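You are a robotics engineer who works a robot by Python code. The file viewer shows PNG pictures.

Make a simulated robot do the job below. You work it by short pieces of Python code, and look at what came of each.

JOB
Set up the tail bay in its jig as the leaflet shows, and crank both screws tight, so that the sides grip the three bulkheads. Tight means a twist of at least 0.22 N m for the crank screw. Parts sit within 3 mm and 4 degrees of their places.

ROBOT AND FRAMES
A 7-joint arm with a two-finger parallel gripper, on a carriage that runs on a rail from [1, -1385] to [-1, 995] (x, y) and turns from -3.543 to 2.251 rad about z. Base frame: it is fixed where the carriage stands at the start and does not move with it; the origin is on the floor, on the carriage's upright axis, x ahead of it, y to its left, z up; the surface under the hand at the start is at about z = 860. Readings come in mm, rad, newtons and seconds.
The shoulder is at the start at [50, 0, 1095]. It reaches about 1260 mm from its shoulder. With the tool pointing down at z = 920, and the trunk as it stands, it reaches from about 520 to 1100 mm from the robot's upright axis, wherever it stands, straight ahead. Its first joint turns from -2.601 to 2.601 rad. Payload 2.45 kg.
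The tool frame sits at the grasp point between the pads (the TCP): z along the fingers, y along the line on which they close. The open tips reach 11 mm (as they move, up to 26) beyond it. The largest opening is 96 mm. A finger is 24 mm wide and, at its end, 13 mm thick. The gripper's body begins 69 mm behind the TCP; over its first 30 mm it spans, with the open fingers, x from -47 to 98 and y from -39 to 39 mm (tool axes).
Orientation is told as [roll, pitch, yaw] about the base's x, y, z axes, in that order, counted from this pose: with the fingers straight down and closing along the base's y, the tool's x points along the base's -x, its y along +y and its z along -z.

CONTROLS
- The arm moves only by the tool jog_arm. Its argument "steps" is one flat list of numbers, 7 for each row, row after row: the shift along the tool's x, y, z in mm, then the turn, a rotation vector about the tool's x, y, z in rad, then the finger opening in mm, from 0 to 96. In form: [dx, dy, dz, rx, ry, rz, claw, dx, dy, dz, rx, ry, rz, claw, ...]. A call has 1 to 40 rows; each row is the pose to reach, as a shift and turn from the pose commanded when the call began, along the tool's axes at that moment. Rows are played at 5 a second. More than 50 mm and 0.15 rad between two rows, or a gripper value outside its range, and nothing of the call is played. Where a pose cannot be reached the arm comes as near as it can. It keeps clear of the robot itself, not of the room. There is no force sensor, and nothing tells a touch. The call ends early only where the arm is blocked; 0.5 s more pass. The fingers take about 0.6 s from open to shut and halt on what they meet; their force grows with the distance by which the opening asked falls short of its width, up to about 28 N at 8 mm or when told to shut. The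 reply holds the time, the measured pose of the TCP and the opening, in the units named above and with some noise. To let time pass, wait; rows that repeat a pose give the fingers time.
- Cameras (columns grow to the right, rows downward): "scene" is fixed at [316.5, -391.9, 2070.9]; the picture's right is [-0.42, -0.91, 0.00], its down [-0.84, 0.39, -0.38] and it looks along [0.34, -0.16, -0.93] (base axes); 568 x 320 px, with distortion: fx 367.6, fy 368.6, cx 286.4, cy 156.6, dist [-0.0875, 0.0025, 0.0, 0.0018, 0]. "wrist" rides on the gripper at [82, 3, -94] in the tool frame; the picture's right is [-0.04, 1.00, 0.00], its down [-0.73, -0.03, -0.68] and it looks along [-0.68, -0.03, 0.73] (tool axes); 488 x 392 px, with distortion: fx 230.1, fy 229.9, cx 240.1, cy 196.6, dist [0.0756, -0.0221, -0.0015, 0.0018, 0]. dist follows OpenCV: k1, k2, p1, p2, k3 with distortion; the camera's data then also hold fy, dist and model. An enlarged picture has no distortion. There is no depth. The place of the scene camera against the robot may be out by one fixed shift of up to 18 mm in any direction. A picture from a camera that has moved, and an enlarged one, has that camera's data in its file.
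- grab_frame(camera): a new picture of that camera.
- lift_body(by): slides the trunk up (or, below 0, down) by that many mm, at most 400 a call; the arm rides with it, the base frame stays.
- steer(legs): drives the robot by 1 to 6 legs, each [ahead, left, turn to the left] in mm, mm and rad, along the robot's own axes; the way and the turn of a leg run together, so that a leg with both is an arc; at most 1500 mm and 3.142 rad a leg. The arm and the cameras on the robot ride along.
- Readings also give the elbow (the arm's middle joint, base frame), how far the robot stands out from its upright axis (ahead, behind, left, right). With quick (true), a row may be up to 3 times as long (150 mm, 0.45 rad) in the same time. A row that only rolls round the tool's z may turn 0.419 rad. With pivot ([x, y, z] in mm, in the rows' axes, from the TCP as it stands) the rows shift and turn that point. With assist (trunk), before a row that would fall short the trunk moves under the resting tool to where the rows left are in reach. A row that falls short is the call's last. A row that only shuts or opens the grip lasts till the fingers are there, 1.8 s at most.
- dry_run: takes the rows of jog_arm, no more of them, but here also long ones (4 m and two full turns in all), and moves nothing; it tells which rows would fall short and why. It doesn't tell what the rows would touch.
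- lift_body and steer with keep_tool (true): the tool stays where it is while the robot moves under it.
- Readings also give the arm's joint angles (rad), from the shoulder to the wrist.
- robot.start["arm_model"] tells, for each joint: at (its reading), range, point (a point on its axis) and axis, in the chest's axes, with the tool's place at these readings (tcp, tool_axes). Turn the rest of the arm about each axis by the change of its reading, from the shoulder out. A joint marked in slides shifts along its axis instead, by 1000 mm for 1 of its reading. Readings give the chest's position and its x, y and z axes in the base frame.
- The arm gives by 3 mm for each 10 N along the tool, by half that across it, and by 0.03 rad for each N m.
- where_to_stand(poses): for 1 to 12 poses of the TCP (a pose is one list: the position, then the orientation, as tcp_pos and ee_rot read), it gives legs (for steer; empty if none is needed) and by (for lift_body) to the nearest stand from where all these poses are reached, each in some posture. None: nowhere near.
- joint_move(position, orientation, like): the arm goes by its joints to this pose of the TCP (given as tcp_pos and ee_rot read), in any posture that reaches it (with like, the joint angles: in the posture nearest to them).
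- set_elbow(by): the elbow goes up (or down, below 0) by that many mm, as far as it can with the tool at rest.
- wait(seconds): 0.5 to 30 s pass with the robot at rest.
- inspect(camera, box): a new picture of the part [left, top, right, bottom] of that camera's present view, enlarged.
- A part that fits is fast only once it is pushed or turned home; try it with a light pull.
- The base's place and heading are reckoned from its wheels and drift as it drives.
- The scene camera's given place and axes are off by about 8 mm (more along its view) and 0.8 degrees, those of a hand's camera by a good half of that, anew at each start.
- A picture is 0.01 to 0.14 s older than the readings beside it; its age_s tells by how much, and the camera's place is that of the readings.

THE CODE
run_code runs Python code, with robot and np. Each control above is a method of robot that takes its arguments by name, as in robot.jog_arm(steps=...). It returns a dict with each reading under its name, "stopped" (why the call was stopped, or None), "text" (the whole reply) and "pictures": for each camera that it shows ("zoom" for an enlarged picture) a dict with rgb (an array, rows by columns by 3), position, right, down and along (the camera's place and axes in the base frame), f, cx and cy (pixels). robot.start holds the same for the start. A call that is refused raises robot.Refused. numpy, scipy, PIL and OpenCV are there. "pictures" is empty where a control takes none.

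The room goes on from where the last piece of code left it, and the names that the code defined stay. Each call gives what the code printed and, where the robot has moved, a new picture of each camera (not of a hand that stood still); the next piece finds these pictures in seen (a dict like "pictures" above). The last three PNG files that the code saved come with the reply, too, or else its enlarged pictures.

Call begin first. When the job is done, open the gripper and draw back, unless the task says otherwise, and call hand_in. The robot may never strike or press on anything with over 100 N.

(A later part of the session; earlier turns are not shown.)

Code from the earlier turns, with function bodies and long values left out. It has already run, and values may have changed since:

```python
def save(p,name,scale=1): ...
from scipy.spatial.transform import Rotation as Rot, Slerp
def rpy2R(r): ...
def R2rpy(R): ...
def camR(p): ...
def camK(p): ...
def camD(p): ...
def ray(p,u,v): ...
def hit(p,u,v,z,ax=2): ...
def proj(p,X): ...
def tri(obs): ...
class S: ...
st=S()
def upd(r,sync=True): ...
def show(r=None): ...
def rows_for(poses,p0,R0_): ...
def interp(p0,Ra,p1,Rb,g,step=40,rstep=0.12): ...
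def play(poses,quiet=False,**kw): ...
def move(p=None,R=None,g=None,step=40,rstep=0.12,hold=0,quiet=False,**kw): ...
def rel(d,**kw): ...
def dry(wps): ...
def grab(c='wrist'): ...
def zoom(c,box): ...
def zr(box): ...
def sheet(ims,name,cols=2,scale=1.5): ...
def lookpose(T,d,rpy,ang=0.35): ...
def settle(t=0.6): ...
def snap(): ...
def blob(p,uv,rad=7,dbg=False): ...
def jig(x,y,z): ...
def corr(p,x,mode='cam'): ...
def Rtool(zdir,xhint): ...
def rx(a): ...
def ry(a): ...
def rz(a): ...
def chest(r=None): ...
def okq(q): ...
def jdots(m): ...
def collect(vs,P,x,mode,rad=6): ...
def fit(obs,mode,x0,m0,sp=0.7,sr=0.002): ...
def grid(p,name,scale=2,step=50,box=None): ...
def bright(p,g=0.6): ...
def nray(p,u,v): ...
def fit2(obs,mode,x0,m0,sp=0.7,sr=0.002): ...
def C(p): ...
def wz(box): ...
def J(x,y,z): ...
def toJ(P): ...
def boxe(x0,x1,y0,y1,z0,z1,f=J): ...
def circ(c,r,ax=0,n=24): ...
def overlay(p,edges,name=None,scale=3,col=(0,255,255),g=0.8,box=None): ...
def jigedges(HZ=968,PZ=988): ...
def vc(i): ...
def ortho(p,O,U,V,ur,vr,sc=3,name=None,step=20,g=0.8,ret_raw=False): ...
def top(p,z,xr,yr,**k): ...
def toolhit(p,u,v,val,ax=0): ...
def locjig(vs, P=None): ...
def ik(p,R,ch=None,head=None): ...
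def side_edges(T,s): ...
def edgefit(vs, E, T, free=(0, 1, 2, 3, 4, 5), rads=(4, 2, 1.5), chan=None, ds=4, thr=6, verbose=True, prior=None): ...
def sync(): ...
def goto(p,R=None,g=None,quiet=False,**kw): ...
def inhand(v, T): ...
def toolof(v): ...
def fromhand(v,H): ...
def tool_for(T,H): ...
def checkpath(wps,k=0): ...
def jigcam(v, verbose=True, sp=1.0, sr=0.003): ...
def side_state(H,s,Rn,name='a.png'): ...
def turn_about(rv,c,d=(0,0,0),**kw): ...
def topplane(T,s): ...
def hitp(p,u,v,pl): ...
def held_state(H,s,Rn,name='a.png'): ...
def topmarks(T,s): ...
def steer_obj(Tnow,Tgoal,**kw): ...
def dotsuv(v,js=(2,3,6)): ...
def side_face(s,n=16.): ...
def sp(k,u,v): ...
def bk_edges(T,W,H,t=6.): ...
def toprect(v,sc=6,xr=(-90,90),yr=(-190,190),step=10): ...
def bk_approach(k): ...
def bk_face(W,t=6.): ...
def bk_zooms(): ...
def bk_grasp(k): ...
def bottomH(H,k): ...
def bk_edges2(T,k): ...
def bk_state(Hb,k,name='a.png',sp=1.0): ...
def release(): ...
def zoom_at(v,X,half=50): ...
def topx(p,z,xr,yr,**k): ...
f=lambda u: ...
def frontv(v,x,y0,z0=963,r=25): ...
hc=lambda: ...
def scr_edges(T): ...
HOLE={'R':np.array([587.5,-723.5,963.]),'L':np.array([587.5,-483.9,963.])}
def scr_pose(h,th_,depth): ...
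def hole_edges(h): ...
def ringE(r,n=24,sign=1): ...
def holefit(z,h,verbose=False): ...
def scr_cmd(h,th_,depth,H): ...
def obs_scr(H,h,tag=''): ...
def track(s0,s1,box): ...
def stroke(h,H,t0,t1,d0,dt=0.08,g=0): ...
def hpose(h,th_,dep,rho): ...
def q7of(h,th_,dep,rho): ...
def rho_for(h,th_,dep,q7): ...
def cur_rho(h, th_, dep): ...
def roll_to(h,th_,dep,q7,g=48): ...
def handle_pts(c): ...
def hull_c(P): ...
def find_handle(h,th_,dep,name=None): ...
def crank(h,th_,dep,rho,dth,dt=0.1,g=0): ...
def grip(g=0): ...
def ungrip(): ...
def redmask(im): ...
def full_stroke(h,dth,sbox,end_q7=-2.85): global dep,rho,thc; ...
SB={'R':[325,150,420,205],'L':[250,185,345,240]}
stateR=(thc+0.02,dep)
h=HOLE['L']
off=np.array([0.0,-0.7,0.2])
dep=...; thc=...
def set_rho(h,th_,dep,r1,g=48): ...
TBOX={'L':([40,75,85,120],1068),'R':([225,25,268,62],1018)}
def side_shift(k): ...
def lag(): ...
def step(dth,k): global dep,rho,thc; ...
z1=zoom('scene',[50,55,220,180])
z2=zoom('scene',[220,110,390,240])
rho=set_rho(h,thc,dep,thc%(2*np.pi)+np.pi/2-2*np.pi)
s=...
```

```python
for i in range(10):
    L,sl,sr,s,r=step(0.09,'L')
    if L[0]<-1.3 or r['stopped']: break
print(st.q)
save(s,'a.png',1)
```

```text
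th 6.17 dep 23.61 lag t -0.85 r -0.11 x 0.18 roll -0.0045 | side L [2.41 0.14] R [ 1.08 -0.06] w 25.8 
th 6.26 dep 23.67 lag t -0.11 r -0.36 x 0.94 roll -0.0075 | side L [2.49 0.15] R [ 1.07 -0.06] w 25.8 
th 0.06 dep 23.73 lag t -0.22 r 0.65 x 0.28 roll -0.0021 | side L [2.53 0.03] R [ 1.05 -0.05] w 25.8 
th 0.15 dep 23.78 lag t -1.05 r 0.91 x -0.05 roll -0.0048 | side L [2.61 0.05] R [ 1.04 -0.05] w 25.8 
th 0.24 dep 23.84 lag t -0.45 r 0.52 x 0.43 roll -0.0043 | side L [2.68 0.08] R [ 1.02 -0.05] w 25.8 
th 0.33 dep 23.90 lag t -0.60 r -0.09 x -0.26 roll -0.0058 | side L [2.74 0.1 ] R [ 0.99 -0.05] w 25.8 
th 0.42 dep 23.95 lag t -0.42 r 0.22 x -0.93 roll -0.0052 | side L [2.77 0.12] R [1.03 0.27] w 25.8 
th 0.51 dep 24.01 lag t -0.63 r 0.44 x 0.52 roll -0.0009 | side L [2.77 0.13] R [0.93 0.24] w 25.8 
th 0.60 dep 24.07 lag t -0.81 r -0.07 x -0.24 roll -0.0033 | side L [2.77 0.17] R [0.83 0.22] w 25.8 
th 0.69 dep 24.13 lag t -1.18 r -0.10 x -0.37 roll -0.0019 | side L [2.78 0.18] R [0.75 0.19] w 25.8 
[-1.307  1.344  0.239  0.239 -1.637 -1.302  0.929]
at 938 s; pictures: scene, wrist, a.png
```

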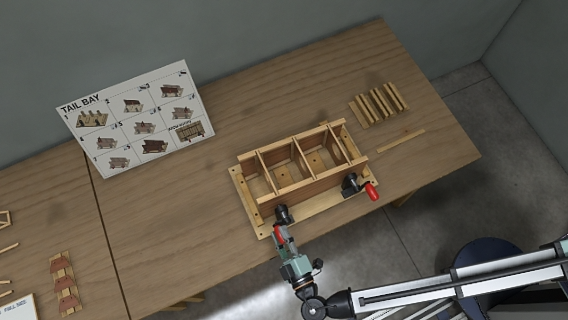

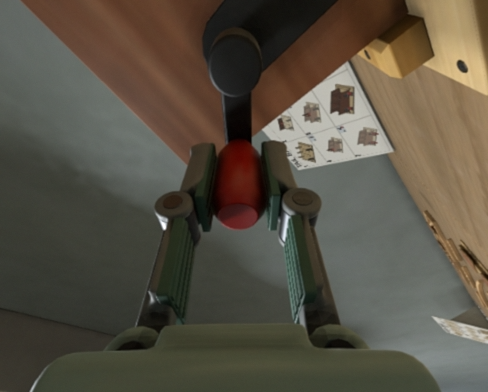

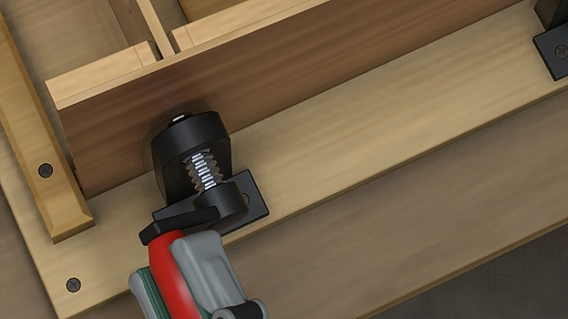

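```python
for i in range(4):
    L,sl,sr,s,r=step(0.05,'L')
    if L[0]<-1.9 or r['stopped']: break
print([np.round(lag(),3) for _ in range(3)])
print(st.q)
save(s,'a.png',1)
```

```text
th 0.74 dep 24.16 lag t -0.44 r 0.57 x 0.69 roll -0.0025 | side L [2.79 0.2 ] R [0.69 0.17] w 25.8 
th 0.79 dep 24.19 lag t -0.43 r 0.65 x -0.05 roll -0.0019 | side L [2.8 0.2] R [0.65 0.16] w 25.8 
th 0.84 dep 24.22 lag t -0.18 r -0.26 x 0.66 roll 0.0007 | side L [2.8  0.21] R [0.59 0.14] w 25.8 
th 0.89 dep 24.25 lag t -0.37 r 0.56 x 0.29 roll -0.0059 | side L [2.81 0.22] R [0.54 0.13] w 25.8 
[array([-0.35 ,  0.563,  0.288, -0.006]), array([-0.377,  0.596,  0.286, -0.005]), array([-0.361,  0.598,  0.285, -0.005])]
[-1.306  1.349  0.236  0.236 -1.635 -1.3    1.121]
at 945 s; pictures: scene, wrist, a.png
```

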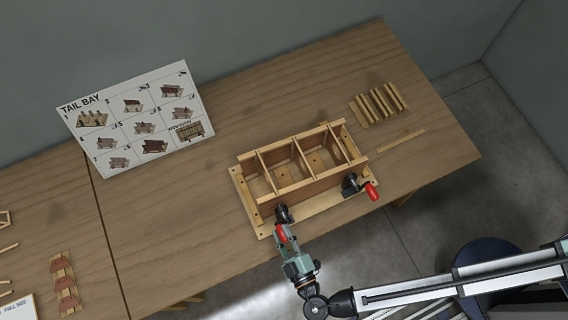

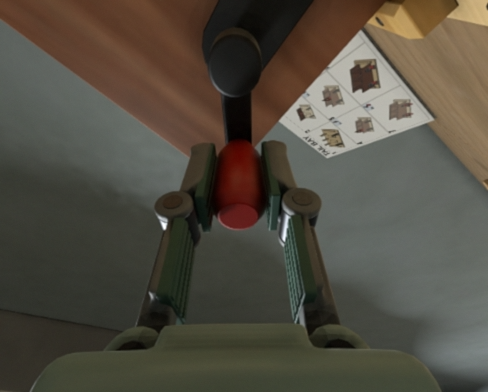

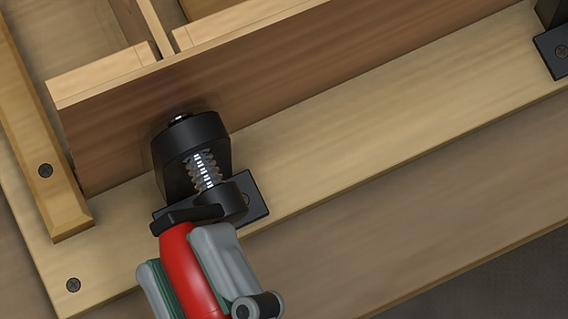

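```python
for i in range(12):
    L,sl,sr,s,r=step(0.05,'L')
    if L[0]<-1.6 or r['stopped']: break
print([np.round(lag(),3) for _ in range(1)])
print(st.q)
save(s,'a.png',1)
```

```text
th 0.94 dep 24.29 lag t -0.65 r 0.25 x 0.00 roll -0.0009 | side L [2.82 0.23] R [0.49 0.12] w 25.8 
th 0.99 dep 24.32 lag t -0.69 r -0.22 x -0.35 roll -0.0038 | side L [2.82 0.24] R [0.44 0.12] w 25.8 
th 1.04 dep 24.35 lag t -0.64 r 0.12 x -0.40 roll -0.0030 | side L [2.83 0.24] R [0.51 0.44] w 25.8 
th 1.09 dep 24.38 lag t -0.61 r 0.47 x 0.39 roll -0.0032 | side L [2.84 0.24] R [0.45 0.43] w 25.8 
th 1.14 dep 24.41 lag t -0.61 r 0.40 x 0.42 roll -0.0015 | side L [2.84 0.25] R [0.39 0.42] w 25.8 
th 1.19 dep 24.44 lag t -0.93 r 0.39 x -0.44 roll 0.0027 | side L [2.84 0.26] R [0.31 0.39] w 25.8 
th 1.24 dep 24.48 lag t -0.93 r 0.38 x -0.33 roll 0.0003 | side L [2.85 0.27] R [0.28 0.38] w 25.8 
th 1.29 dep 24.51 lag t -0.63 r 0.16 x -0.16 roll -0.0010 | side L [2.85 0.27] R [0.21 0.35] w 25.8 
th 1.34 dep 24.54 lag t -0.19 r -0.06 x -0.81 roll 0.0002 | side L [2.85 0.28] R [0.18 0.34] w 25.8 
th 1.39 dep 24.57 lag t -0.82 r 0.44 x -0.04 roll 0.0027 | side L [2.86 0.28] R [0.11 0.31] w 25.8 
th 1.44 dep 24.60 lag t -0.47 r 0.07 x -0.27 roll -0.0003 | side L [2.86 0.29] R [0.06 0.29] w 25.8 
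th 1.49 dep 24.64 lag t -0.54 r 0.41 x -0.66 roll 0.0005 | side L [2.86 0.29] R [0.09 0.21] w 25.8 
[array([-0.538,  0.4  , -0.653,  0.002])]
[-1.297  1.354  0.223  0.223 -1.635 -1.292  1.721]
at 961 s; pictures: scene, wrist, a.png
```

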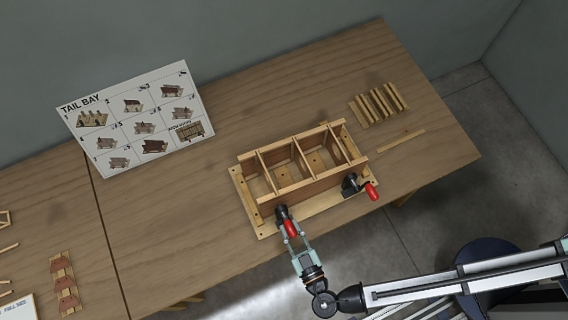

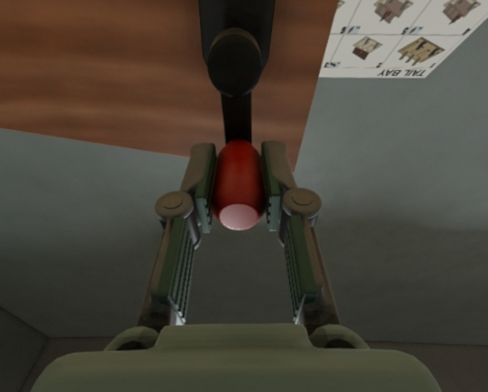

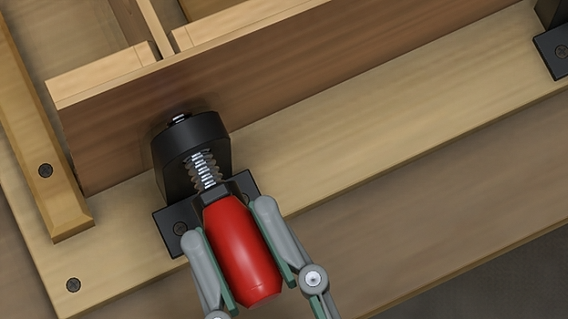

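```python
for i in range(8):
    L,sl,sr,s,r=step(0.04,'L')
    if L[0]<-1.6 or r['stopped']: break
print([np.round(lag(),3) for _ in range(1)])
print(st.q)
save(s,'a.png',1)
```

```text
th 1.53 dep 24.66 lag t -0.63 r 0.10 x 1.28 roll -0.0023 | side L [2.88 0.29] R [0.07 0.2 ] w 25.8 
th 1.57 dep 24.69 lag t -0.90 r -0.03 x 0.20 roll -0.0005 | side L [2.89 0.3 ] R [0.   0.18] w 25.8 
th 1.61 dep 24.71 lag t -0.34 r 0.78 x 0.45 roll 0.0011 | side L [2.9 0.3] R [-0.02  0.17] w 25.8 
th 1.65 dep 24.74 lag t -0.69 r 0.36 x -0.89 roll -0.0020 | side L [2.91 0.3 ] R [-0.03  0.16] w 25.8 
th 1.69 dep 24.76 lag t -0.26 r 0.41 x -0.04 roll -0.0011 | side L [2.92 0.31] R [-0.03  0.16] w 25.8 
th 1.73 dep 24.79 lag t -0.55 r 0.41 x 0.98 roll 0.0023 | side L [2.92 0.31] R [-0.05  0.15] w 25.8 
th 1.77 dep 24.81 lag t -0.16 r 0.45 x 0.35 roll 0.0004 | side L [2.94 0.31] R [-0.02  0.16] w 25.8 
th 1.81 dep 24.84 lag t 0.13 r 0.40 x 0.42 roll -0.0005 | side L [2.95 0.31] R [-0.02  0.16] w 25.8 
[array([ 0.138,  0.382,  0.384, -0.   ])]
[-1.292  1.349  0.216  0.216 -1.639 -1.286  2.046]
at 972 s; pictures: scene, wrist, a.png
```

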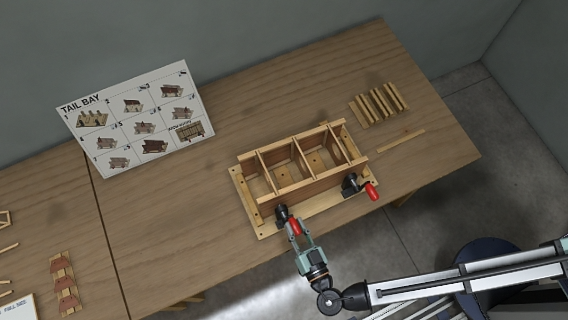

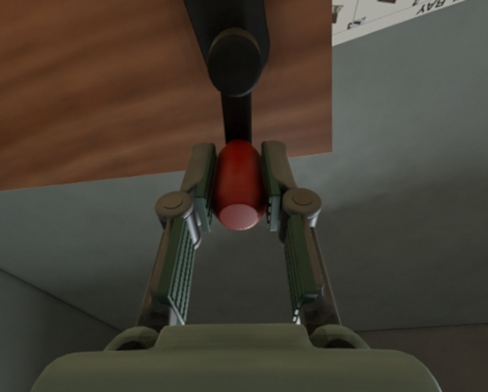

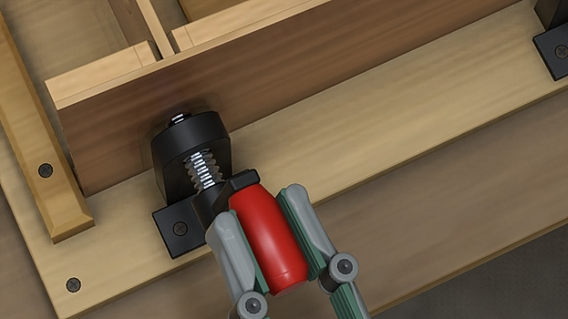

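```python
for i in range(9):
    L,sl,sr,s,r=step(0.05,'L')
    if L[0]<-1.8 or r['stopped']: break
print([np.round(lag(),3) for _ in range(1)])
print(st.q)
save(s,'a.png',1)
```

```text
th 1.86 dep 24.87 lag t -1.07 r 0.24 x -0.22 roll 0.0030 | side L [2.99 0.32] R [-0.02  0.16] w 25.8 
th 1.91 dep 24.90 lag t 0.33 r 0.51 x 0.30 roll 0.0001 | side L [3.   0.32] R [-0.02  0.17] w 25.8 
th 1.96 dep 24.93 lag t -0.38 r 0.21 x 0.82 roll 0.0020 | side L [3.02 0.33] R [-0.02  0.16] w 25.8 
th 2.01 dep 24.97 lag t -0.49 r 0.71 x 1.05 roll -0.0020 | side L [3.05 0.33] R [-0.02  0.17] w 25.8 
th 2.06 dep 25.00 lag t 0.06 r -0.40 x 1.01 roll 0.0024 | side L [3.08 0.34] R [-0.02  0.17] w 25.8 
th 2.11 dep 25.03 lag t -0.33 r -0.40 x 0.54 roll -0.0007 | side L [3.09 0.34] R [-0.01  0.17] w 25.8 
th 2.16 dep 25.06 lag t 0.02 r -0.63 x 0.47 roll 0.0037 | side L [3.13 0.35] R [-0.01  0.17] w 25.8 
th 2.21 dep 25.09 lag t -0.24 r -0.08 x 0.17 roll 0.0038 | side L [3.17 0.34] R [-0.01  0.18] w 25.8 
th 2.26 dep 25.13 lag t -0.74 r 0.37 x 0.51 roll 0.0001 | side L [3.14 0.22] R [-0.01  0.18] w 25.8 
[array([-0.751,  0.392,  0.525, -0.   ])]
[-1.286  1.335  0.209  0.209 -1.644 -1.285  2.51 ]
at 984 s; pictures: scene, wrist, a.png
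```

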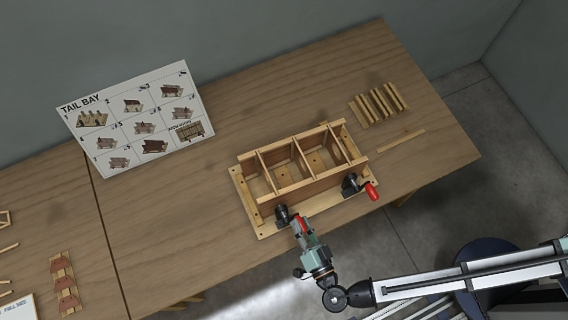

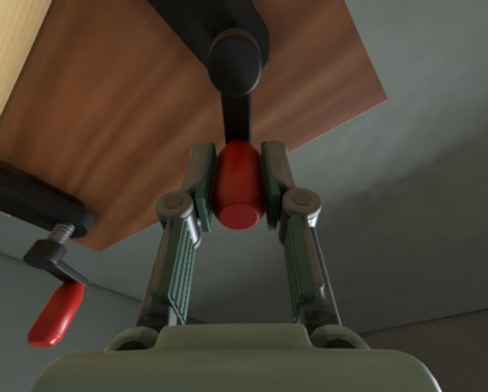

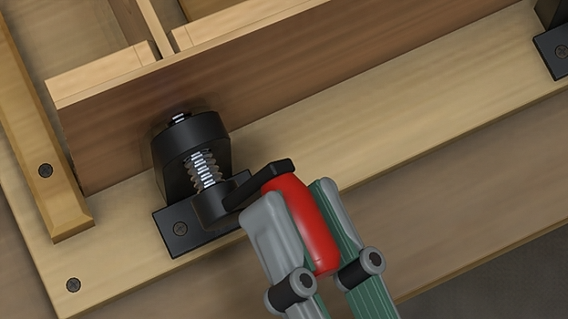

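```python
ungrip(); print(lag())
print(find_handle(h,thc,dep))
stateL=(thc,dep); offL=off.copy()
rel([-65,0,0])
rho=set_rho(h+np.array([-65,0,0]),thc,dep,2.15-np.pi/2)
h=HOLE['R']; off=np.array([0,-0.7,0.2]); thc,dep=stateR
p,R=hpose(h,thc,dep,rho)
print(st.cp,p,thc%(2*np.pi),rho,st.q)
move(np.array([st.cp[0],p[1],p[2]]),R,48)
print(st.q)
ref_mid={k:zoom('scene',SB[k]) for k in 'LR'}
sheet([ref_mid['L']['rgb'],ref_mid['R']['rgb']],'a.png',2,1)
```

```text
(np.float64(-0.3639684647721288), np.float64(-2.1885058803740085), np.float64(-0.5487153211821578), np.float64(-4.548424002532419e-05))
handle-TCP tangential -0.81 radial 2.32 area ratio 0.967
(np.float64(-0.811480974577758), np.float64(2.3159554296986458))
t 987.6 p [451.8, -513.7, 994.9] rot [1.577, -0.878, -1.572] w 48.0 q [-1.361, 1.33, 0.201, 0.201, -1.627, -1.358, 2.512] stop None err [-0.1 -0.3 -2.9] [-0.    -0.004  0.004]
[ 451.926 -513.358  997.812] [ 512.739 -748.652 1000.977] 2.1452587712816573 0.5792036732051034 [-1.361  1.33   0.202  0.202 -1.625 -1.36  -0.75 ]
t 994.6 p [449.9, -746.7, 999.5] rot [-1.575, 0.994, 1.567] w 48.0 q [-1.279, 1.25, 0.093, 0.093, -1.672, -1.283, -0.66] stop None err [-2.   2.  -1.5] [-0.002 -0.002 -0.   ]
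[-1.279  1.25   0.093  0.093 -1.672 -1.283 -0.66 ]
at 995 s; pictures: scene, wrist, a.png
```

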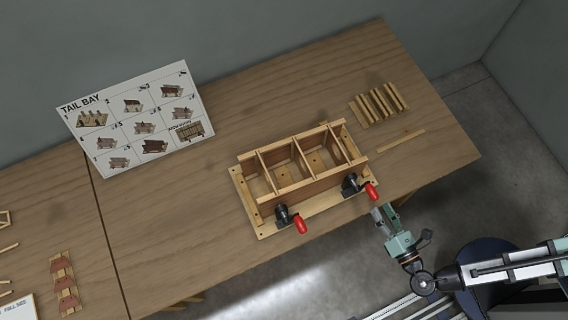

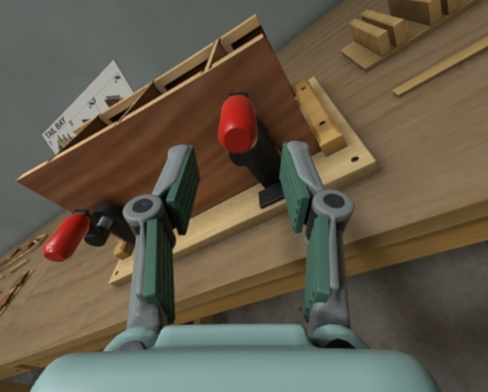

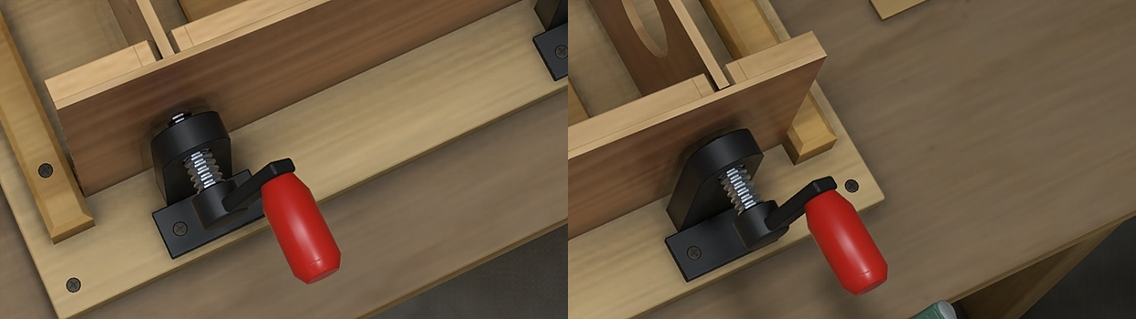

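```python
settle(1.0); print(st.p-st.cp)
p,R=hpose(h,thc,dep,rho)
move(p,R,48,step=15)
print(find_handle(h,thc,dep,'a.png')); print(lag())
```

```text
[-2.026  2.152 -1.277]
t 997.0 p [510.4, -747.1, 1000.1] rot [-1.575, 0.994, 1.565] w 48.0 q [-1.187, 1.262, 0.101, 0.101, -1.698, -1.199, -0.661] stop None err [-2.3  1.6 -0.9] [-0.002 -0.002 -0.002]
handle-TCP tangential -1.44 radial 2.82 area ratio 0.905
(np.float64(-1.4395456782723095), np.float64(2.816737030611783))
(np.float64(-0.4639092459299636), np.float64(-2.346184743809353), np.float64(-0.9208454470449965), np.float64(-0.003901768237407248))
at 998 s; pictures: scene, wrist, a.png
```

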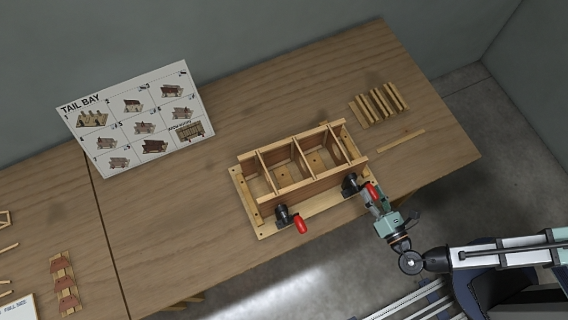

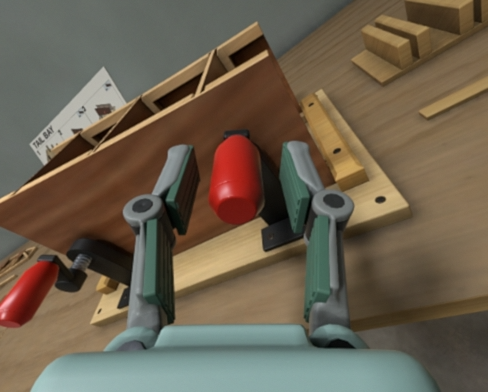

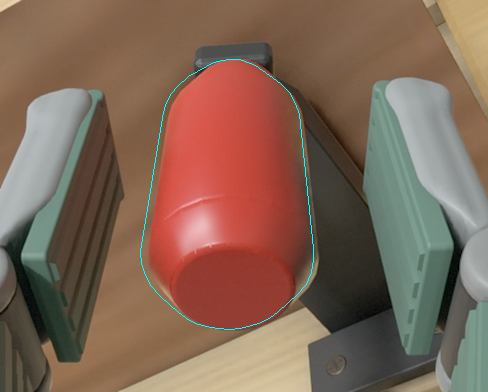

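```python
def free_err(n=4):
    p0=st.cp.copy(); E=[]
    for i in range(n):
        d=np.array([0,np.cos(i*2*np.pi/n),np.sin(i*2*np.pi/n)])*1.5
        play([(p0+d,st.cR,st.g),(p0,st.cR,st.g)],quiet=True)
        p,R=toolof(C(snap())); E.append([*(p-st.cp),*Rot.from_matrix(R@st.cR.T).as_rotvec(),*(st.p-st.cp)])
    E=np.array(E); print(E.round(3)); return E.mean(0)
e=free_err(6); print(e.round(4))
```

```text
[[-0.821  1.664 -1.668 -0.004 -0.001 -0.001 -1.139  1.752 -1.477]
 [-0.421  1.264 -1.068 -0.004 -0.001 -0.001 -0.239  0.952 -0.477]
 [-1.871  0.553 -1.305 -0.003 -0.002 -0.002 -2.339  0.452 -1.577]
 [-1.771  0.803 -1.205 -0.003 -0.002 -0.002 -2.239  0.752 -1.477]
 [-1.772  0.754 -1.206 -0.003 -0.002 -0.002 -2.239  0.652 -1.477]
 [-1.197  1.951 -1.238 -0.003 -0.002 -0.001 -1.739  1.152 -1.477]]
[-1.309  1.165 -1.282 -0.003 -0.002 -0.001 -1.656  0.952 -1.327]
at 1006 s; pictures: scene, wrist
```

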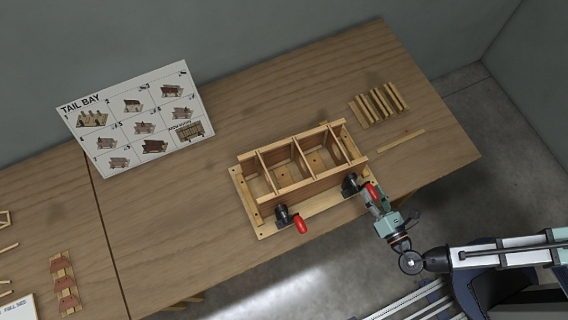

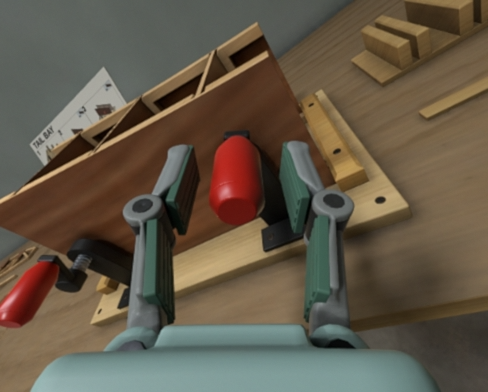

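```python
st.cp=st.cp+e[:3]; st.cR=Rot.from_rotvec(e[3:6]).as_matrix()@st.cR
thc-=0.04; rho-=0.04
move(*hpose(h,thc,dep,rho),48,quiet=True)
print(find_handle(h,thc,dep)); print(np.round(lag(),3))
grip(); print(st.w,np.round(lag(),3))
for i in range(6):
    L,sl,sr,s,r=step(0.35,'R')
    if L[0]<-1.8 or r['stopped']: break
print(st.q)
save(s,'a.png',1)
```

```text
handle-TCP tangential -0.45 radial 0.57 area ratio 0.905
(np.float64(-0.4459297459912766), np.float64(0.5694578850084611))
[0.752 0.858 0.39  0.005]
26.0 [0.823 0.909 0.29  0.005]
th 2.46 dep 21.16 lag t 0.50 r 0.80 x -0.70 roll 0.0008 | side L [3.14 0.22] R [-0.01  0.18] w 26.0 
th 2.81 dep 21.38 lag t 1.04 r 0.39 x -0.56 roll -0.0019 | side L [3.14 0.22] R [-0.    0.18] w 26.0 
th 3.16 dep 21.61 lag t -0.14 r 0.21 x -0.17 roll 0.0024 | side L [3.14 0.22] R [-0.01  0.18] w 26.0 
th 3.51 dep 21.83 lag t -0.34 r -0.06 x -0.47 roll 0.0018 | side L [3.14 0.22] R [-0.01  0.18] w 26.0 
th 3.86 dep 22.05 lag t -0.65 r 1.22 x 0.24 roll -0.0007 | side L [3.14 0.22] R [-0.01  0.18] w 26.0 
th 4.21 dep 22.28 lag t -0.20 r 0.08 x -0.45 roll 0.0015 | side L [3.14 0.22] R [-0.01  0.18] w 26.0 
[-1.183  1.159  0.115  0.115 -1.728 -1.208  1.508]
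at 1025 s; pictures: scene, wrist, a.png
```

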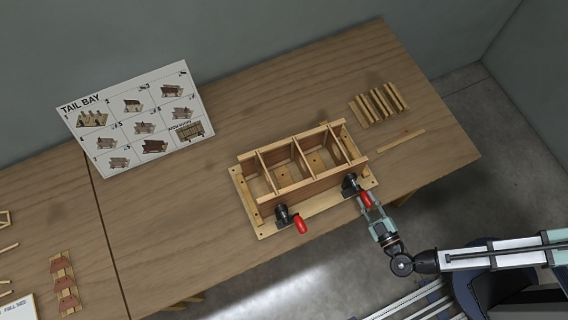

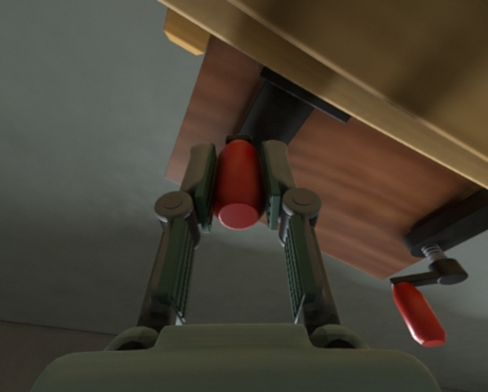

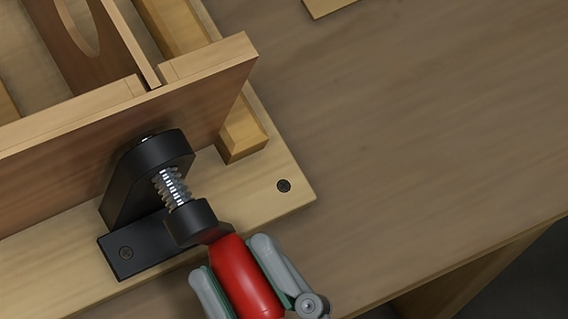

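```python
for i in range(3):
    L,sl,sr,s,r=step(0.32,'R')
    if L[0]<-1.8 or r['stopped']: break
print(st.q)
ungrip(); print(np.round(lag(),3))
print(find_handle(h,thc,dep))
rho=set_rho(h,thc,dep,thc%(2*np.pi)+np.pi/2-2*np.pi)
print(st.q, rho, np.round(lag(),3))
print(find_handle(h,thc,dep,'a.png'))
```

```text
th 4.53 dep 22.48 lag t 0.67 r 0.93 x -0.38 roll 0.0090 | side L [3.14 0.22] R [-0.01  0.18] w 26.0 
th 4.85 dep 22.68 lag t 0.04 r -0.05 x -0.10 roll 0.0041 | side L [3.14 0.22] R [-0.01  0.18] w 26.0 
th 5.17 dep 22.89 lag t 0.27 r -0.23 x 0.27 roll 0.0039 | side L [3.14 0.22] R [-0.01  0.18] w 26.0 
[-1.206  1.18   0.134  0.134 -1.714 -1.222  2.449]
[ 0.442  0.603  0.007 -0.   ]
handle-TCP tangential 0.84 radial 0.58 area ratio 0.953
(np.float64(0.8380944279164427), np.float64(0.582622646390861))
[-1.208  1.178  0.134  0.134 -1.717 -1.227 -0.703] 0.4528697908969779 [ 0.153  0.107 -0.467 -0.003]
handle-TCP tangential 0.10 radial -5.05 area ratio 1.028
(np.float64(0.10255147782660767), np.float64(-5.052400050688662))
at 1042 s; pictures: scene, wrist, a.png
```

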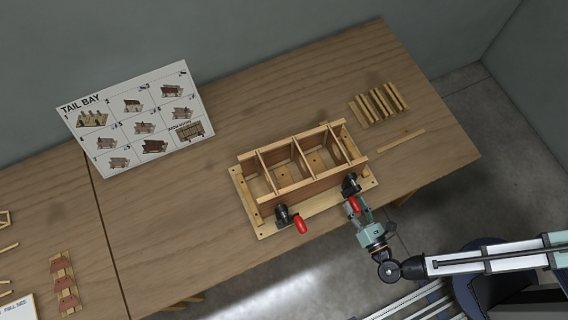

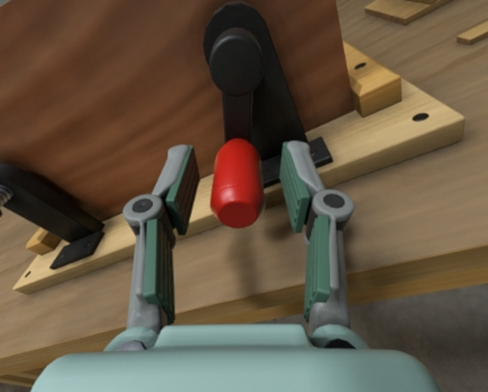

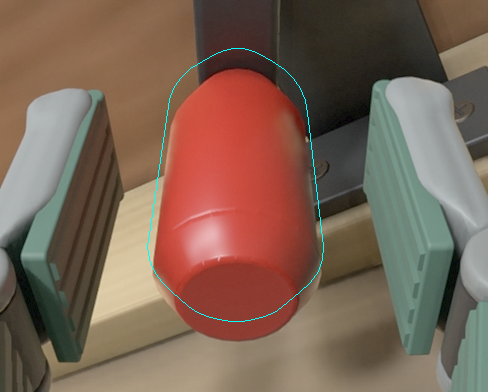

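```python
grip(); print(st.w,np.round(lag(),3))
for i in range(13):
    L,sl,sr,s,r=step(0.2,'R')
    if L[0]<-1.5 or r['stopped']: break
print(st.q)
save(s,'a.png',1)
```

```text
26.2 [ 0.076 -0.262 -0.826 -0.001]
th 5.37 dep 23.01 lag t 0.57 r 0.47 x -0.89 roll -0.0003 | side L [3.14 0.22] R [-0.01  0.18] w 26.2 
th 5.57 dep 23.14 lag t 0.20 r 0.11 x -1.34 roll 0.0023 | side L [3.14 0.22] R [-0.01  0.18] w 26.2 
th 5.77 dep 23.27 lag t 0.24 r 0.41 x -0.97 roll -0.0012 | side L [3.14 0.22] R [-0.01  0.18] w 26.2 
th 5.97 dep 23.40 lag t 0.31 r 0.13 x -0.84 roll -0.0003 | side L [3.14 0.22] R [-0.01  0.18] w 26.2 
th 6.17 dep 23.52 lag t 0.33 r 0.15 x 0.72 roll -0.0030 | side L [3.14 0.22] R [-0.    0.18] w 26.2 
th 0.08 dep 23.65 lag t 0.42 r 0.02 x -0.50 roll -0.0018 | side L [3.14 0.22] R [-0.01  0.18] w 26.2 
th 0.28 dep 23.78 lag t 0.06 r -0.78 x -0.80 roll -0.0031 | side L [3.14 0.22] R [-0.01  0.18] w 26.2 
th 0.48 dep 23.91 lag t 0.54 r 0.01 x -0.57 roll -0.0036 | side L [3.17 0.36] R [0.07 0.32] w 26.2 
th 0.68 dep 24.03 lag t 0.71 r -0.32 x 0.22 roll -0.0034 | side L [3.14 0.36] R [0.24 0.4 ] w 26.2 
th 0.88 dep 24.16 lag t 0.66 r 0.49 x -1.14 roll -0.0030 | side L [3.1  0.36] R [0.42 0.48] w 26.2 
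th 1.08 dep 24.29 lag t 0.02 r 0.61 x -0.60 roll 0.0002 | side L [3.07 0.36] R [0.52 0.21] w 26.2 
th 1.28 dep 24.42 lag t 0.08 r 0.55 x 0.09 roll -0.0009 | side L [3.03 0.36] R [0.72 0.28] w 26.2 
th 1.48 dep 24.54 lag t 0.67 r 0.22 x -0.62 roll -0.0025 | side L [3.   0.36] R [0.87 0.34] w 26.2 
[-1.196  1.285  0.113  0.113 -1.684 -1.201  1.787]
at 1068 s; pictures: scene, wrist, a.png
```

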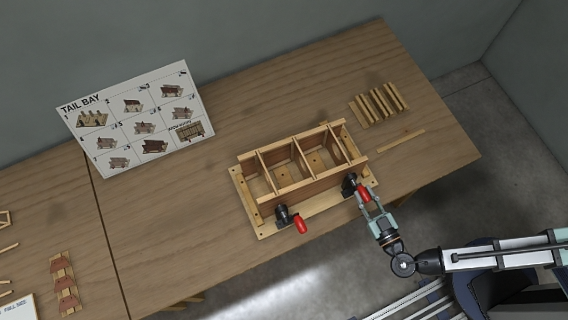

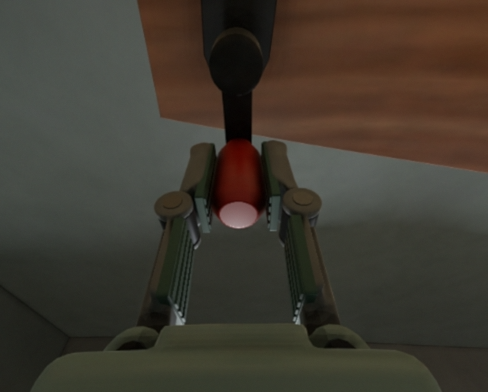

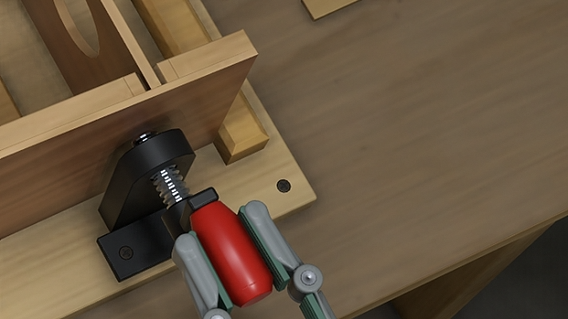

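```python
for i in range(8):
    L,sl,sr,s,r=step(0.095,'R')
    if L[0]<-1.3 or r['stopped']: break
print(st.q)
save(s,'a.png',1)
```

```text
th 1.58 dep 24.60 lag t 0.60 r -0.52 x -1.17 roll -0.0009 | side L [2.99 0.35] R [0.94 0.38] w 26.2 
th 1.67 dep 24.66 lag t 0.17 r 0.76 x -0.56 roll -0.0013 | side L [2.97 0.35] R [0.94 0.48] w 26.2 
th 1.77 dep 24.72 lag t 0.12 r 0.73 x 0.27 roll -0.0039 | side L [2.96 0.35] R [1.02 0.52] w 26.2 
th 1.86 dep 24.78 lag t 0.49 r 0.34 x -1.56 roll -0.0032 | side L [2.94 0.35] R [1.05 0.54] w 26.2 
th 1.96 dep 24.85 lag t -0.44 r -0.39 x -0.76 roll 0.0032 | side L [2.94 0.35] R [1.13 0.57] w 26.2 
th 2.05 dep 24.91 lag t 0.31 r 1.11 x -0.47 roll -0.0044 | side L [2.93 0.35] R [1.16 0.58] w 26.2 
th 2.15 dep 24.97 lag t 0.81 r 0.41 x 0.45 roll 0.0006 | side L [2.93 0.34] R [1.23 0.18] w 26.2 
th 2.24 dep 25.03 lag t -0.32 r 0.20 x 0.28 roll -0.0001 | side L [2.92 0.34] R [1.18 0.28] w 26.2 
[-1.176  1.258  0.101  0.101 -1.7   -1.187  2.58 ]
at 1080 s; pictures: scene, wrist, a.png
```

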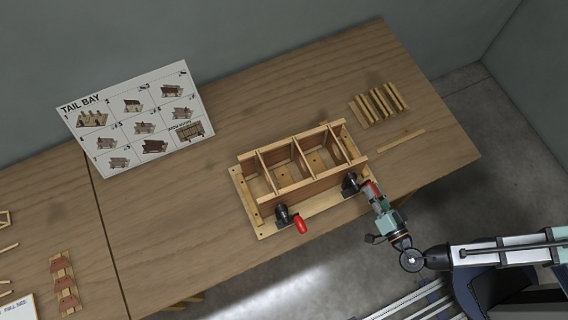

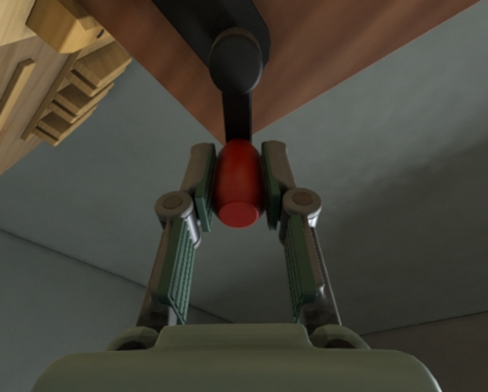

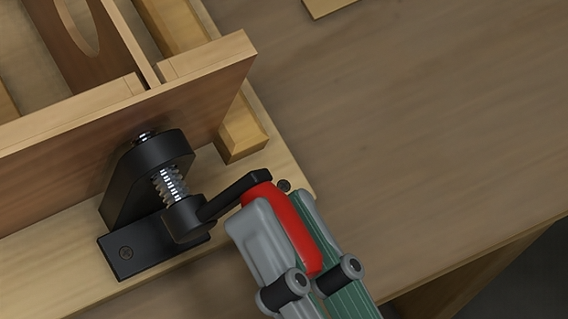

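```python
ungrip(); print(np.round(lag(),3))
rho=set_rho(h,thc,dep,thc%(2*np.pi)-np.pi/2)
print(st.q, rho, np.round(lag(),3))
t_,r_=find_handle(h,thc,dep,'b.png')
e=free_err(4); print(e.round(3))
```

```text
[-1.39   0.007 -0.206 -0.   ]
[-1.176  1.258  0.101  0.101 -1.702 -1.189 -0.559] 0.6712771373071806 [ 0.286 -0.385 -1.335  0.005]
handle-TCP tangential -0.56 radial -0.01 area ratio 0.909
[[-1.334  0.072 -0.522  0.005  0.001 -0.002 -1.126 -0.111 -0.236]
 [ 0.22   0.775 -0.845  0.005  0.001 -0.002 -0.226 -0.511 -0.436]
 [ 0.45  -0.81  -1.487  0.005  0.001 -0.002  0.674 -0.511 -1.436]
 [-0.171  0.601 -0.703  0.004  0.001 -0.001 -0.426  0.489 -1.436]]
[-0.209  0.16  -0.889  0.005  0.001 -0.002 -0.276 -0.161 -0.886]
at 1095 s; pictures: scene, wrist, b.png
```

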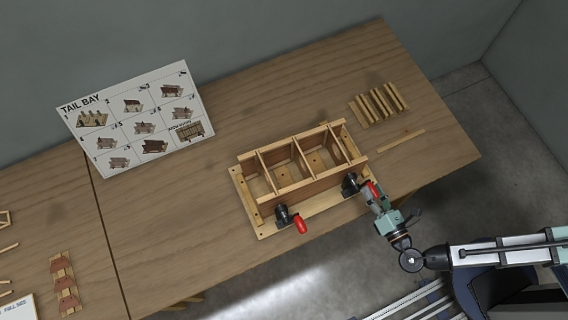

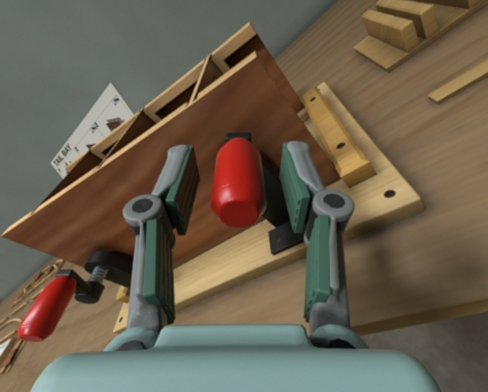

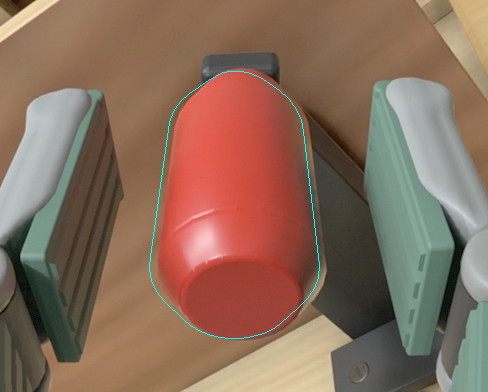

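```python
AB={'fl':[245,135,315,175],'fr':[290,112,360,152]}
refA={k:zoom('scene',b) for k,b in AB.items()}
sheet([refA['fl']['rgb'],refA['fr']['rgb']],'b.png',2,1)
grip(); print(st.w,np.round(lag(),3))
for i in range(12):
    L,sl,sr,s,r=step(0.07,'R')
    if L[0]<-1.3 or r['stopped']: break
print(st.q)
save(s,'a.png',1)
```

```text
26.3 [-0.078 -0.879 -0.367  0.004]
th 2.31 dep 25.07 lag t -0.15 r -0.61 x 0.03 roll 0.0005 | side L [2.91 0.34] R [1.24 0.29] w 26.3 
th 2.38 dep 25.12 lag t -0.43 r -0.50 x -0.83 roll 0.0040 | side L [2.91 0.34] R [1.29 0.31] w 26.3 
th 2.45 dep 25.16 lag t 0.33 r -0.81 x -0.54 roll 0.0010 | side L [2.9  0.34] R [1.34 0.33] w 26.3 
th 2.52 dep 25.20 lag t -0.49 r -1.30 x -0.72 roll -0.0026 | side L [2.9  0.34] R [1.38 0.34] w 26.3 
th 2.59 dep 25.25 lag t -2.52 r -1.45 x -0.95 roll -0.0100 | side L [2.9  0.34] R [1.4  0.35] w 26.3 
[-1.169  1.239  0.098  0.098 -1.714 -1.178 -0.197]
at 1104 s; pictures: scene, wrist, b.png, a.png
```

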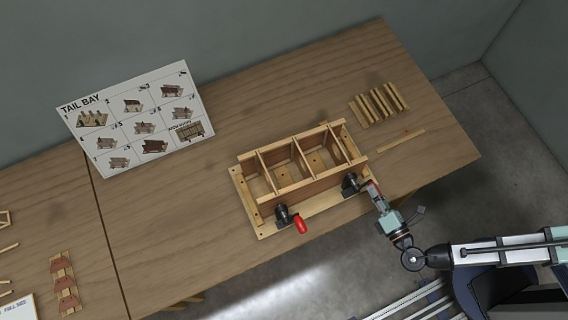

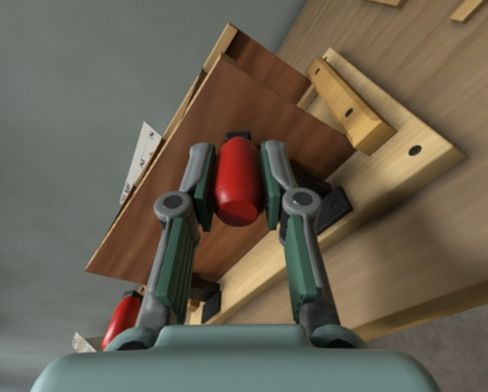

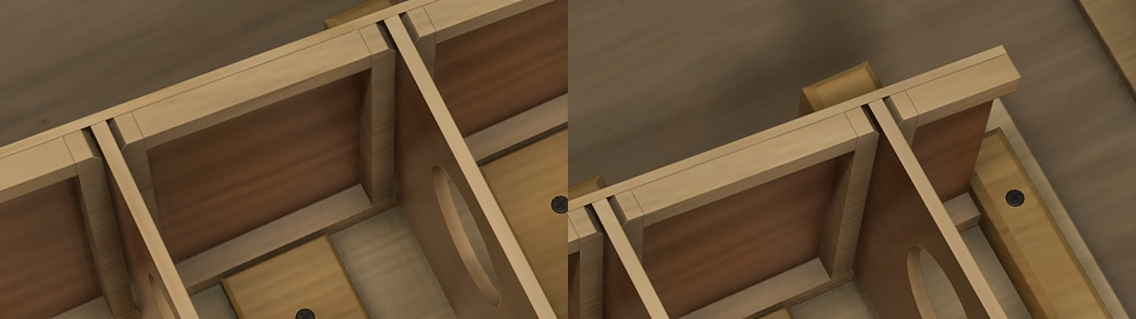

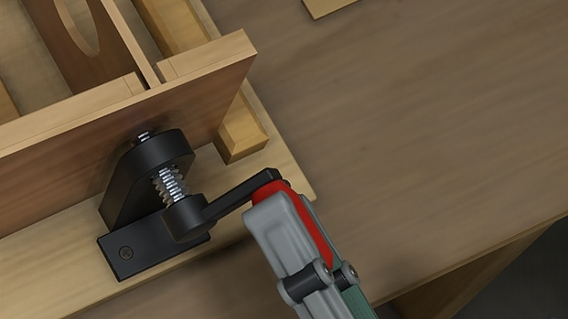

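```python
s0=s
settle(1.0); print(np.round(lag(),3))
L,sl,sr,s,r=step(0.015,'R')
print(track(s0,s,[205,175,265,225]))
settle(1.0); print(np.round(lag(),3))
save(s,'a.png',1)
```

```text
[-2.535 -1.257 -0.299 -0.006]
th 2.61 dep 25.26 lag t -3.11 r -1.33 x -1.08 roll -0.0060 | side L [2.9  0.34] R [1.4  0.35] w 26.3 
(array([ 0.011, -0.002]), np.float32(0.99895656))
[-3.106 -1.339 -1.085 -0.005]
at 1108 s; pictures: scene, wrist, a.png
```

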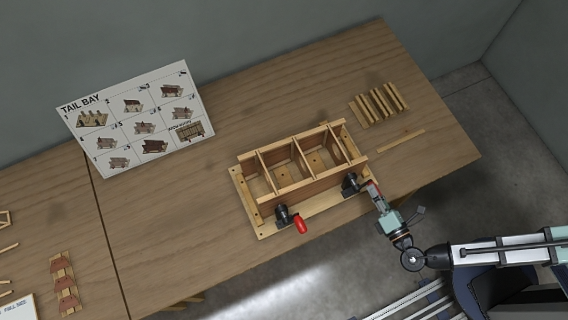

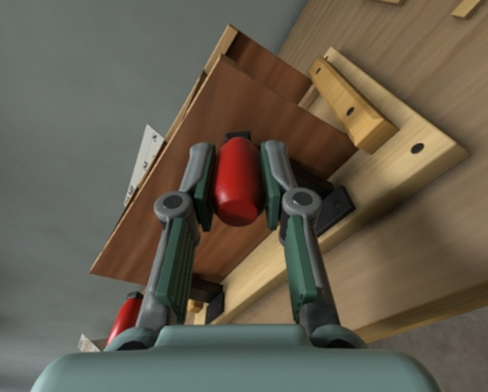

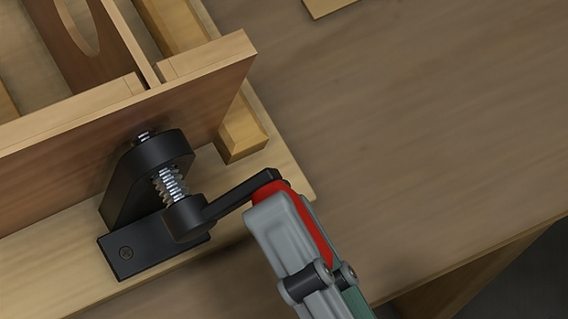

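```python
sR_t=s
thc,dep,rho,r=crank(h,thc,dep,rho,-0.055,dt=0.03); print(np.round(lag(),3))
ungrip(); print(np.round(lag(),3))
print(find_handle(h,thc,dep))
s=zoom('scene',SB['R']); print('crank moved px',track(sR_t,s,[205,175,250,225]))
stateR=(thc,dep); sR_rel=s
rel([-68,0,0])
h=HOLE['L']; thc,dep=stateL; rho=thc%(2*np.pi)-np.pi/2
p,R=hpose(h,thc,dep,rho)
move(np.array([st.cp[0],p[1],p[2]]),R,48)
s=zoom('scene',SB['L']); print('left crank moved px',track(ref_mid['L'],s,[260,160,330,260]))
sheet([s['rgb'],sR_rel['rgb']],'a.png',2,1)
```

```text
[-1.976 -0.394 -0.473  0.011]
[-0.063 -1.277 -0.938  0.002]
handle-TCP tangential -2.54 radial 0.65 area ratio 0.848
(np.float64(-2.5443555859093863), np.float64(0.6509295691108056))
crank moved px (array([-0.265, -0.166]), np.float32(0.97233987))
t 1114.2 p [449.9, -760.8, 987.0] rot [-1.57, 0.588, 1.573] w 48.1 q [-1.272, 1.227, 0.087, 0.087, -1.677, -1.278, -0.227] stop None err [ 0.9  0.8 -1.2] [0.002 0.001 0.002]
t 1116.2 p [447.3, -511.9, 998.5] rot [-1.567, 0.876, 1.569] w 48.1 q [-1.365, 1.333, 0.201, 0.201, -1.62, -1.365, -0.635] stop None err [-1.7  1.5  0.7] [ 0.002  0.002 -0.005]
left crank moved px (array([0.003, 0.032]), np.float32(0.999374))
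at 1116 s; pictures: scene, wrist, a.png
```

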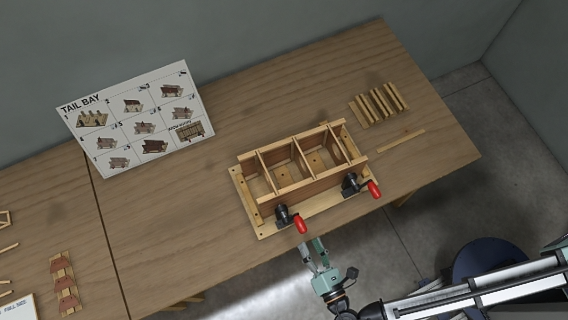

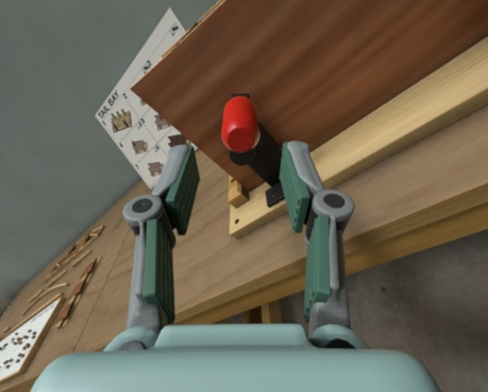

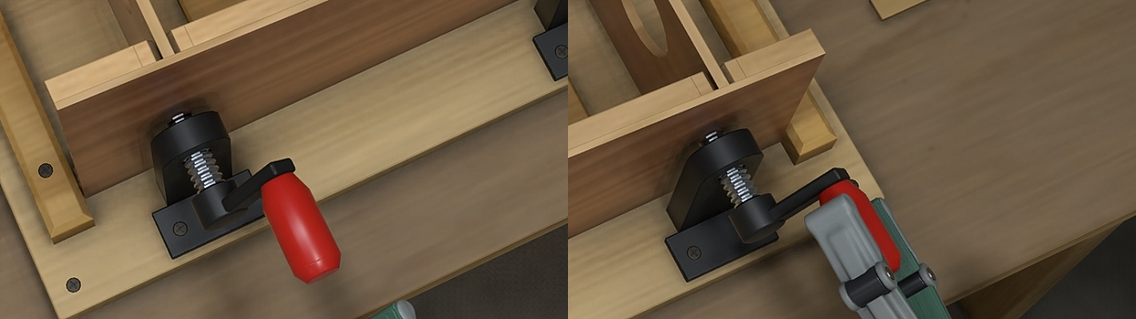

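```python
move(*hpose(h,thc,dep,rho),48,step=15)
t_,r_=find_handle(h,thc,dep,'b.png'); print(np.round(lag(),3))
e=free_err(4); print(e.round(3))
```

```text
t 1117.9 p [516.3, -512.7, 999.4] rot [-1.565, 0.876, 1.57] w 48.1 q [-1.288, 1.339, 0.209, 0.209, -1.637, -1.288, -0.635] stop None err [-0.6  0.7  1.6] [ 0.002  0.004 -0.005]
handle-TCP tangential 0.41 radial -0.37 area ratio 0.911
[-1.556  0.843 -0.342  0.001]
[[-0.109 -1.252  1.285  0.002  0.003 -0.005 -1.026 -1.742  0.588]
 [ 0.739 -0.624  1.018  0.001  0.003 -0.005  0.674 -0.842  1.188]
 [ 1.53  -0.088  1.304  0.     0.003 -0.004  1.174 -0.642  1.288]
 [ 0.659  0.457  0.373  0.001  0.004 -0.005  0.974  0.258  1.488]]
[ 0.705 -0.377  0.995  0.001  0.003 -0.005  0.449 -0.742  1.138]
at 1126 s; pictures: scene, wrist, b.png
```

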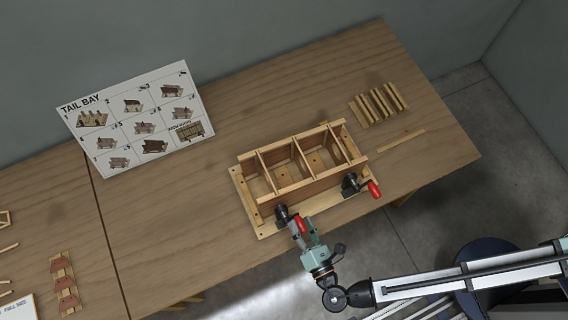

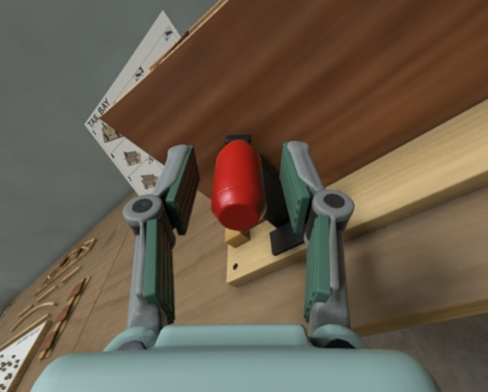

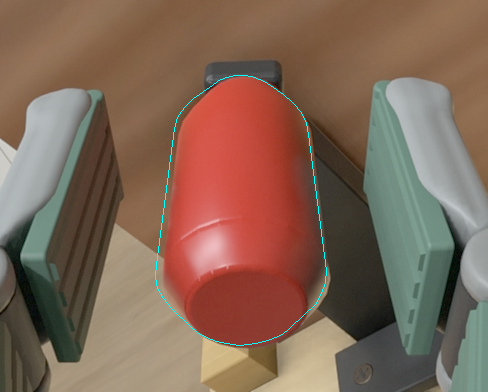

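```python
st.cp=st.cp+0.8*e[:3]
move(*hpose(h,thc,dep,rho),48,quiet=True)
grip(); print(st.w,np.round(lag(),3))
for i in range(16):
    L,sl,sr,s,r=step(0.045,'L')
    if L[0]<-1.7 or r['stopped']: break
print(st.q)
save(s,'a.png',1)
```

```text
26.2 [ 0.207 -1.47   0.008  0.001]
th 2.31 dep 25.15 lag t -0.24 r -1.02 x -0.42 roll -0.0036 | side L [2.92 0.35] R [1.38 0.34] w 26.2 
th 2.35 dep 25.18 lag t -0.43 r -1.10 x -0.39 roll -0.0035 | side L [2.95 0.35] R [1.38 0.34] w 26.2 
th 2.40 dep 25.21 lag t -0.30 r -0.62 x -1.03 roll -0.0069 | side L [2.97 0.36] R [1.37 0.34] w 26.2 
th 2.44 dep 25.24 lag t -0.70 r 0.25 x -0.44 roll -0.0086 | side L [3.   0.36] R [1.36 0.34] w 26.2 
th 2.49 dep 25.27 lag t -0.80 r -1.41 x -0.30 roll -0.0030 | side L [3.03 0.37] R [1.36 0.33] w 26.2 
th 2.53 dep 25.30 lag t -0.04 r -1.36 x -0.67 roll -0.0028 | side L [3.05 0.37] R [1.35 0.33] w 26.2 
th 2.58 dep 25.33 lag t -0.69 r -0.91 x 0.07 roll -0.0026 | side L [3.08 0.38] R [1.35 0.33] w 26.2 
th 2.62 dep 25.36 lag t -1.50 r -1.22 x 0.32 roll -0.0095 | side L [3.09 0.38] R [1.35 0.33] w 26.2 
th 2.67 dep 25.38 lag t -3.37 r -1.10 x -0.69 roll -0.0040 | side L [3.1  0.38] R [1.35 0.33] w 26.2 
[-1.283  1.319  0.206  0.206 -1.651 -1.279 -0.213]
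at 1140 s; pictures: scene, wrist, a.png
```

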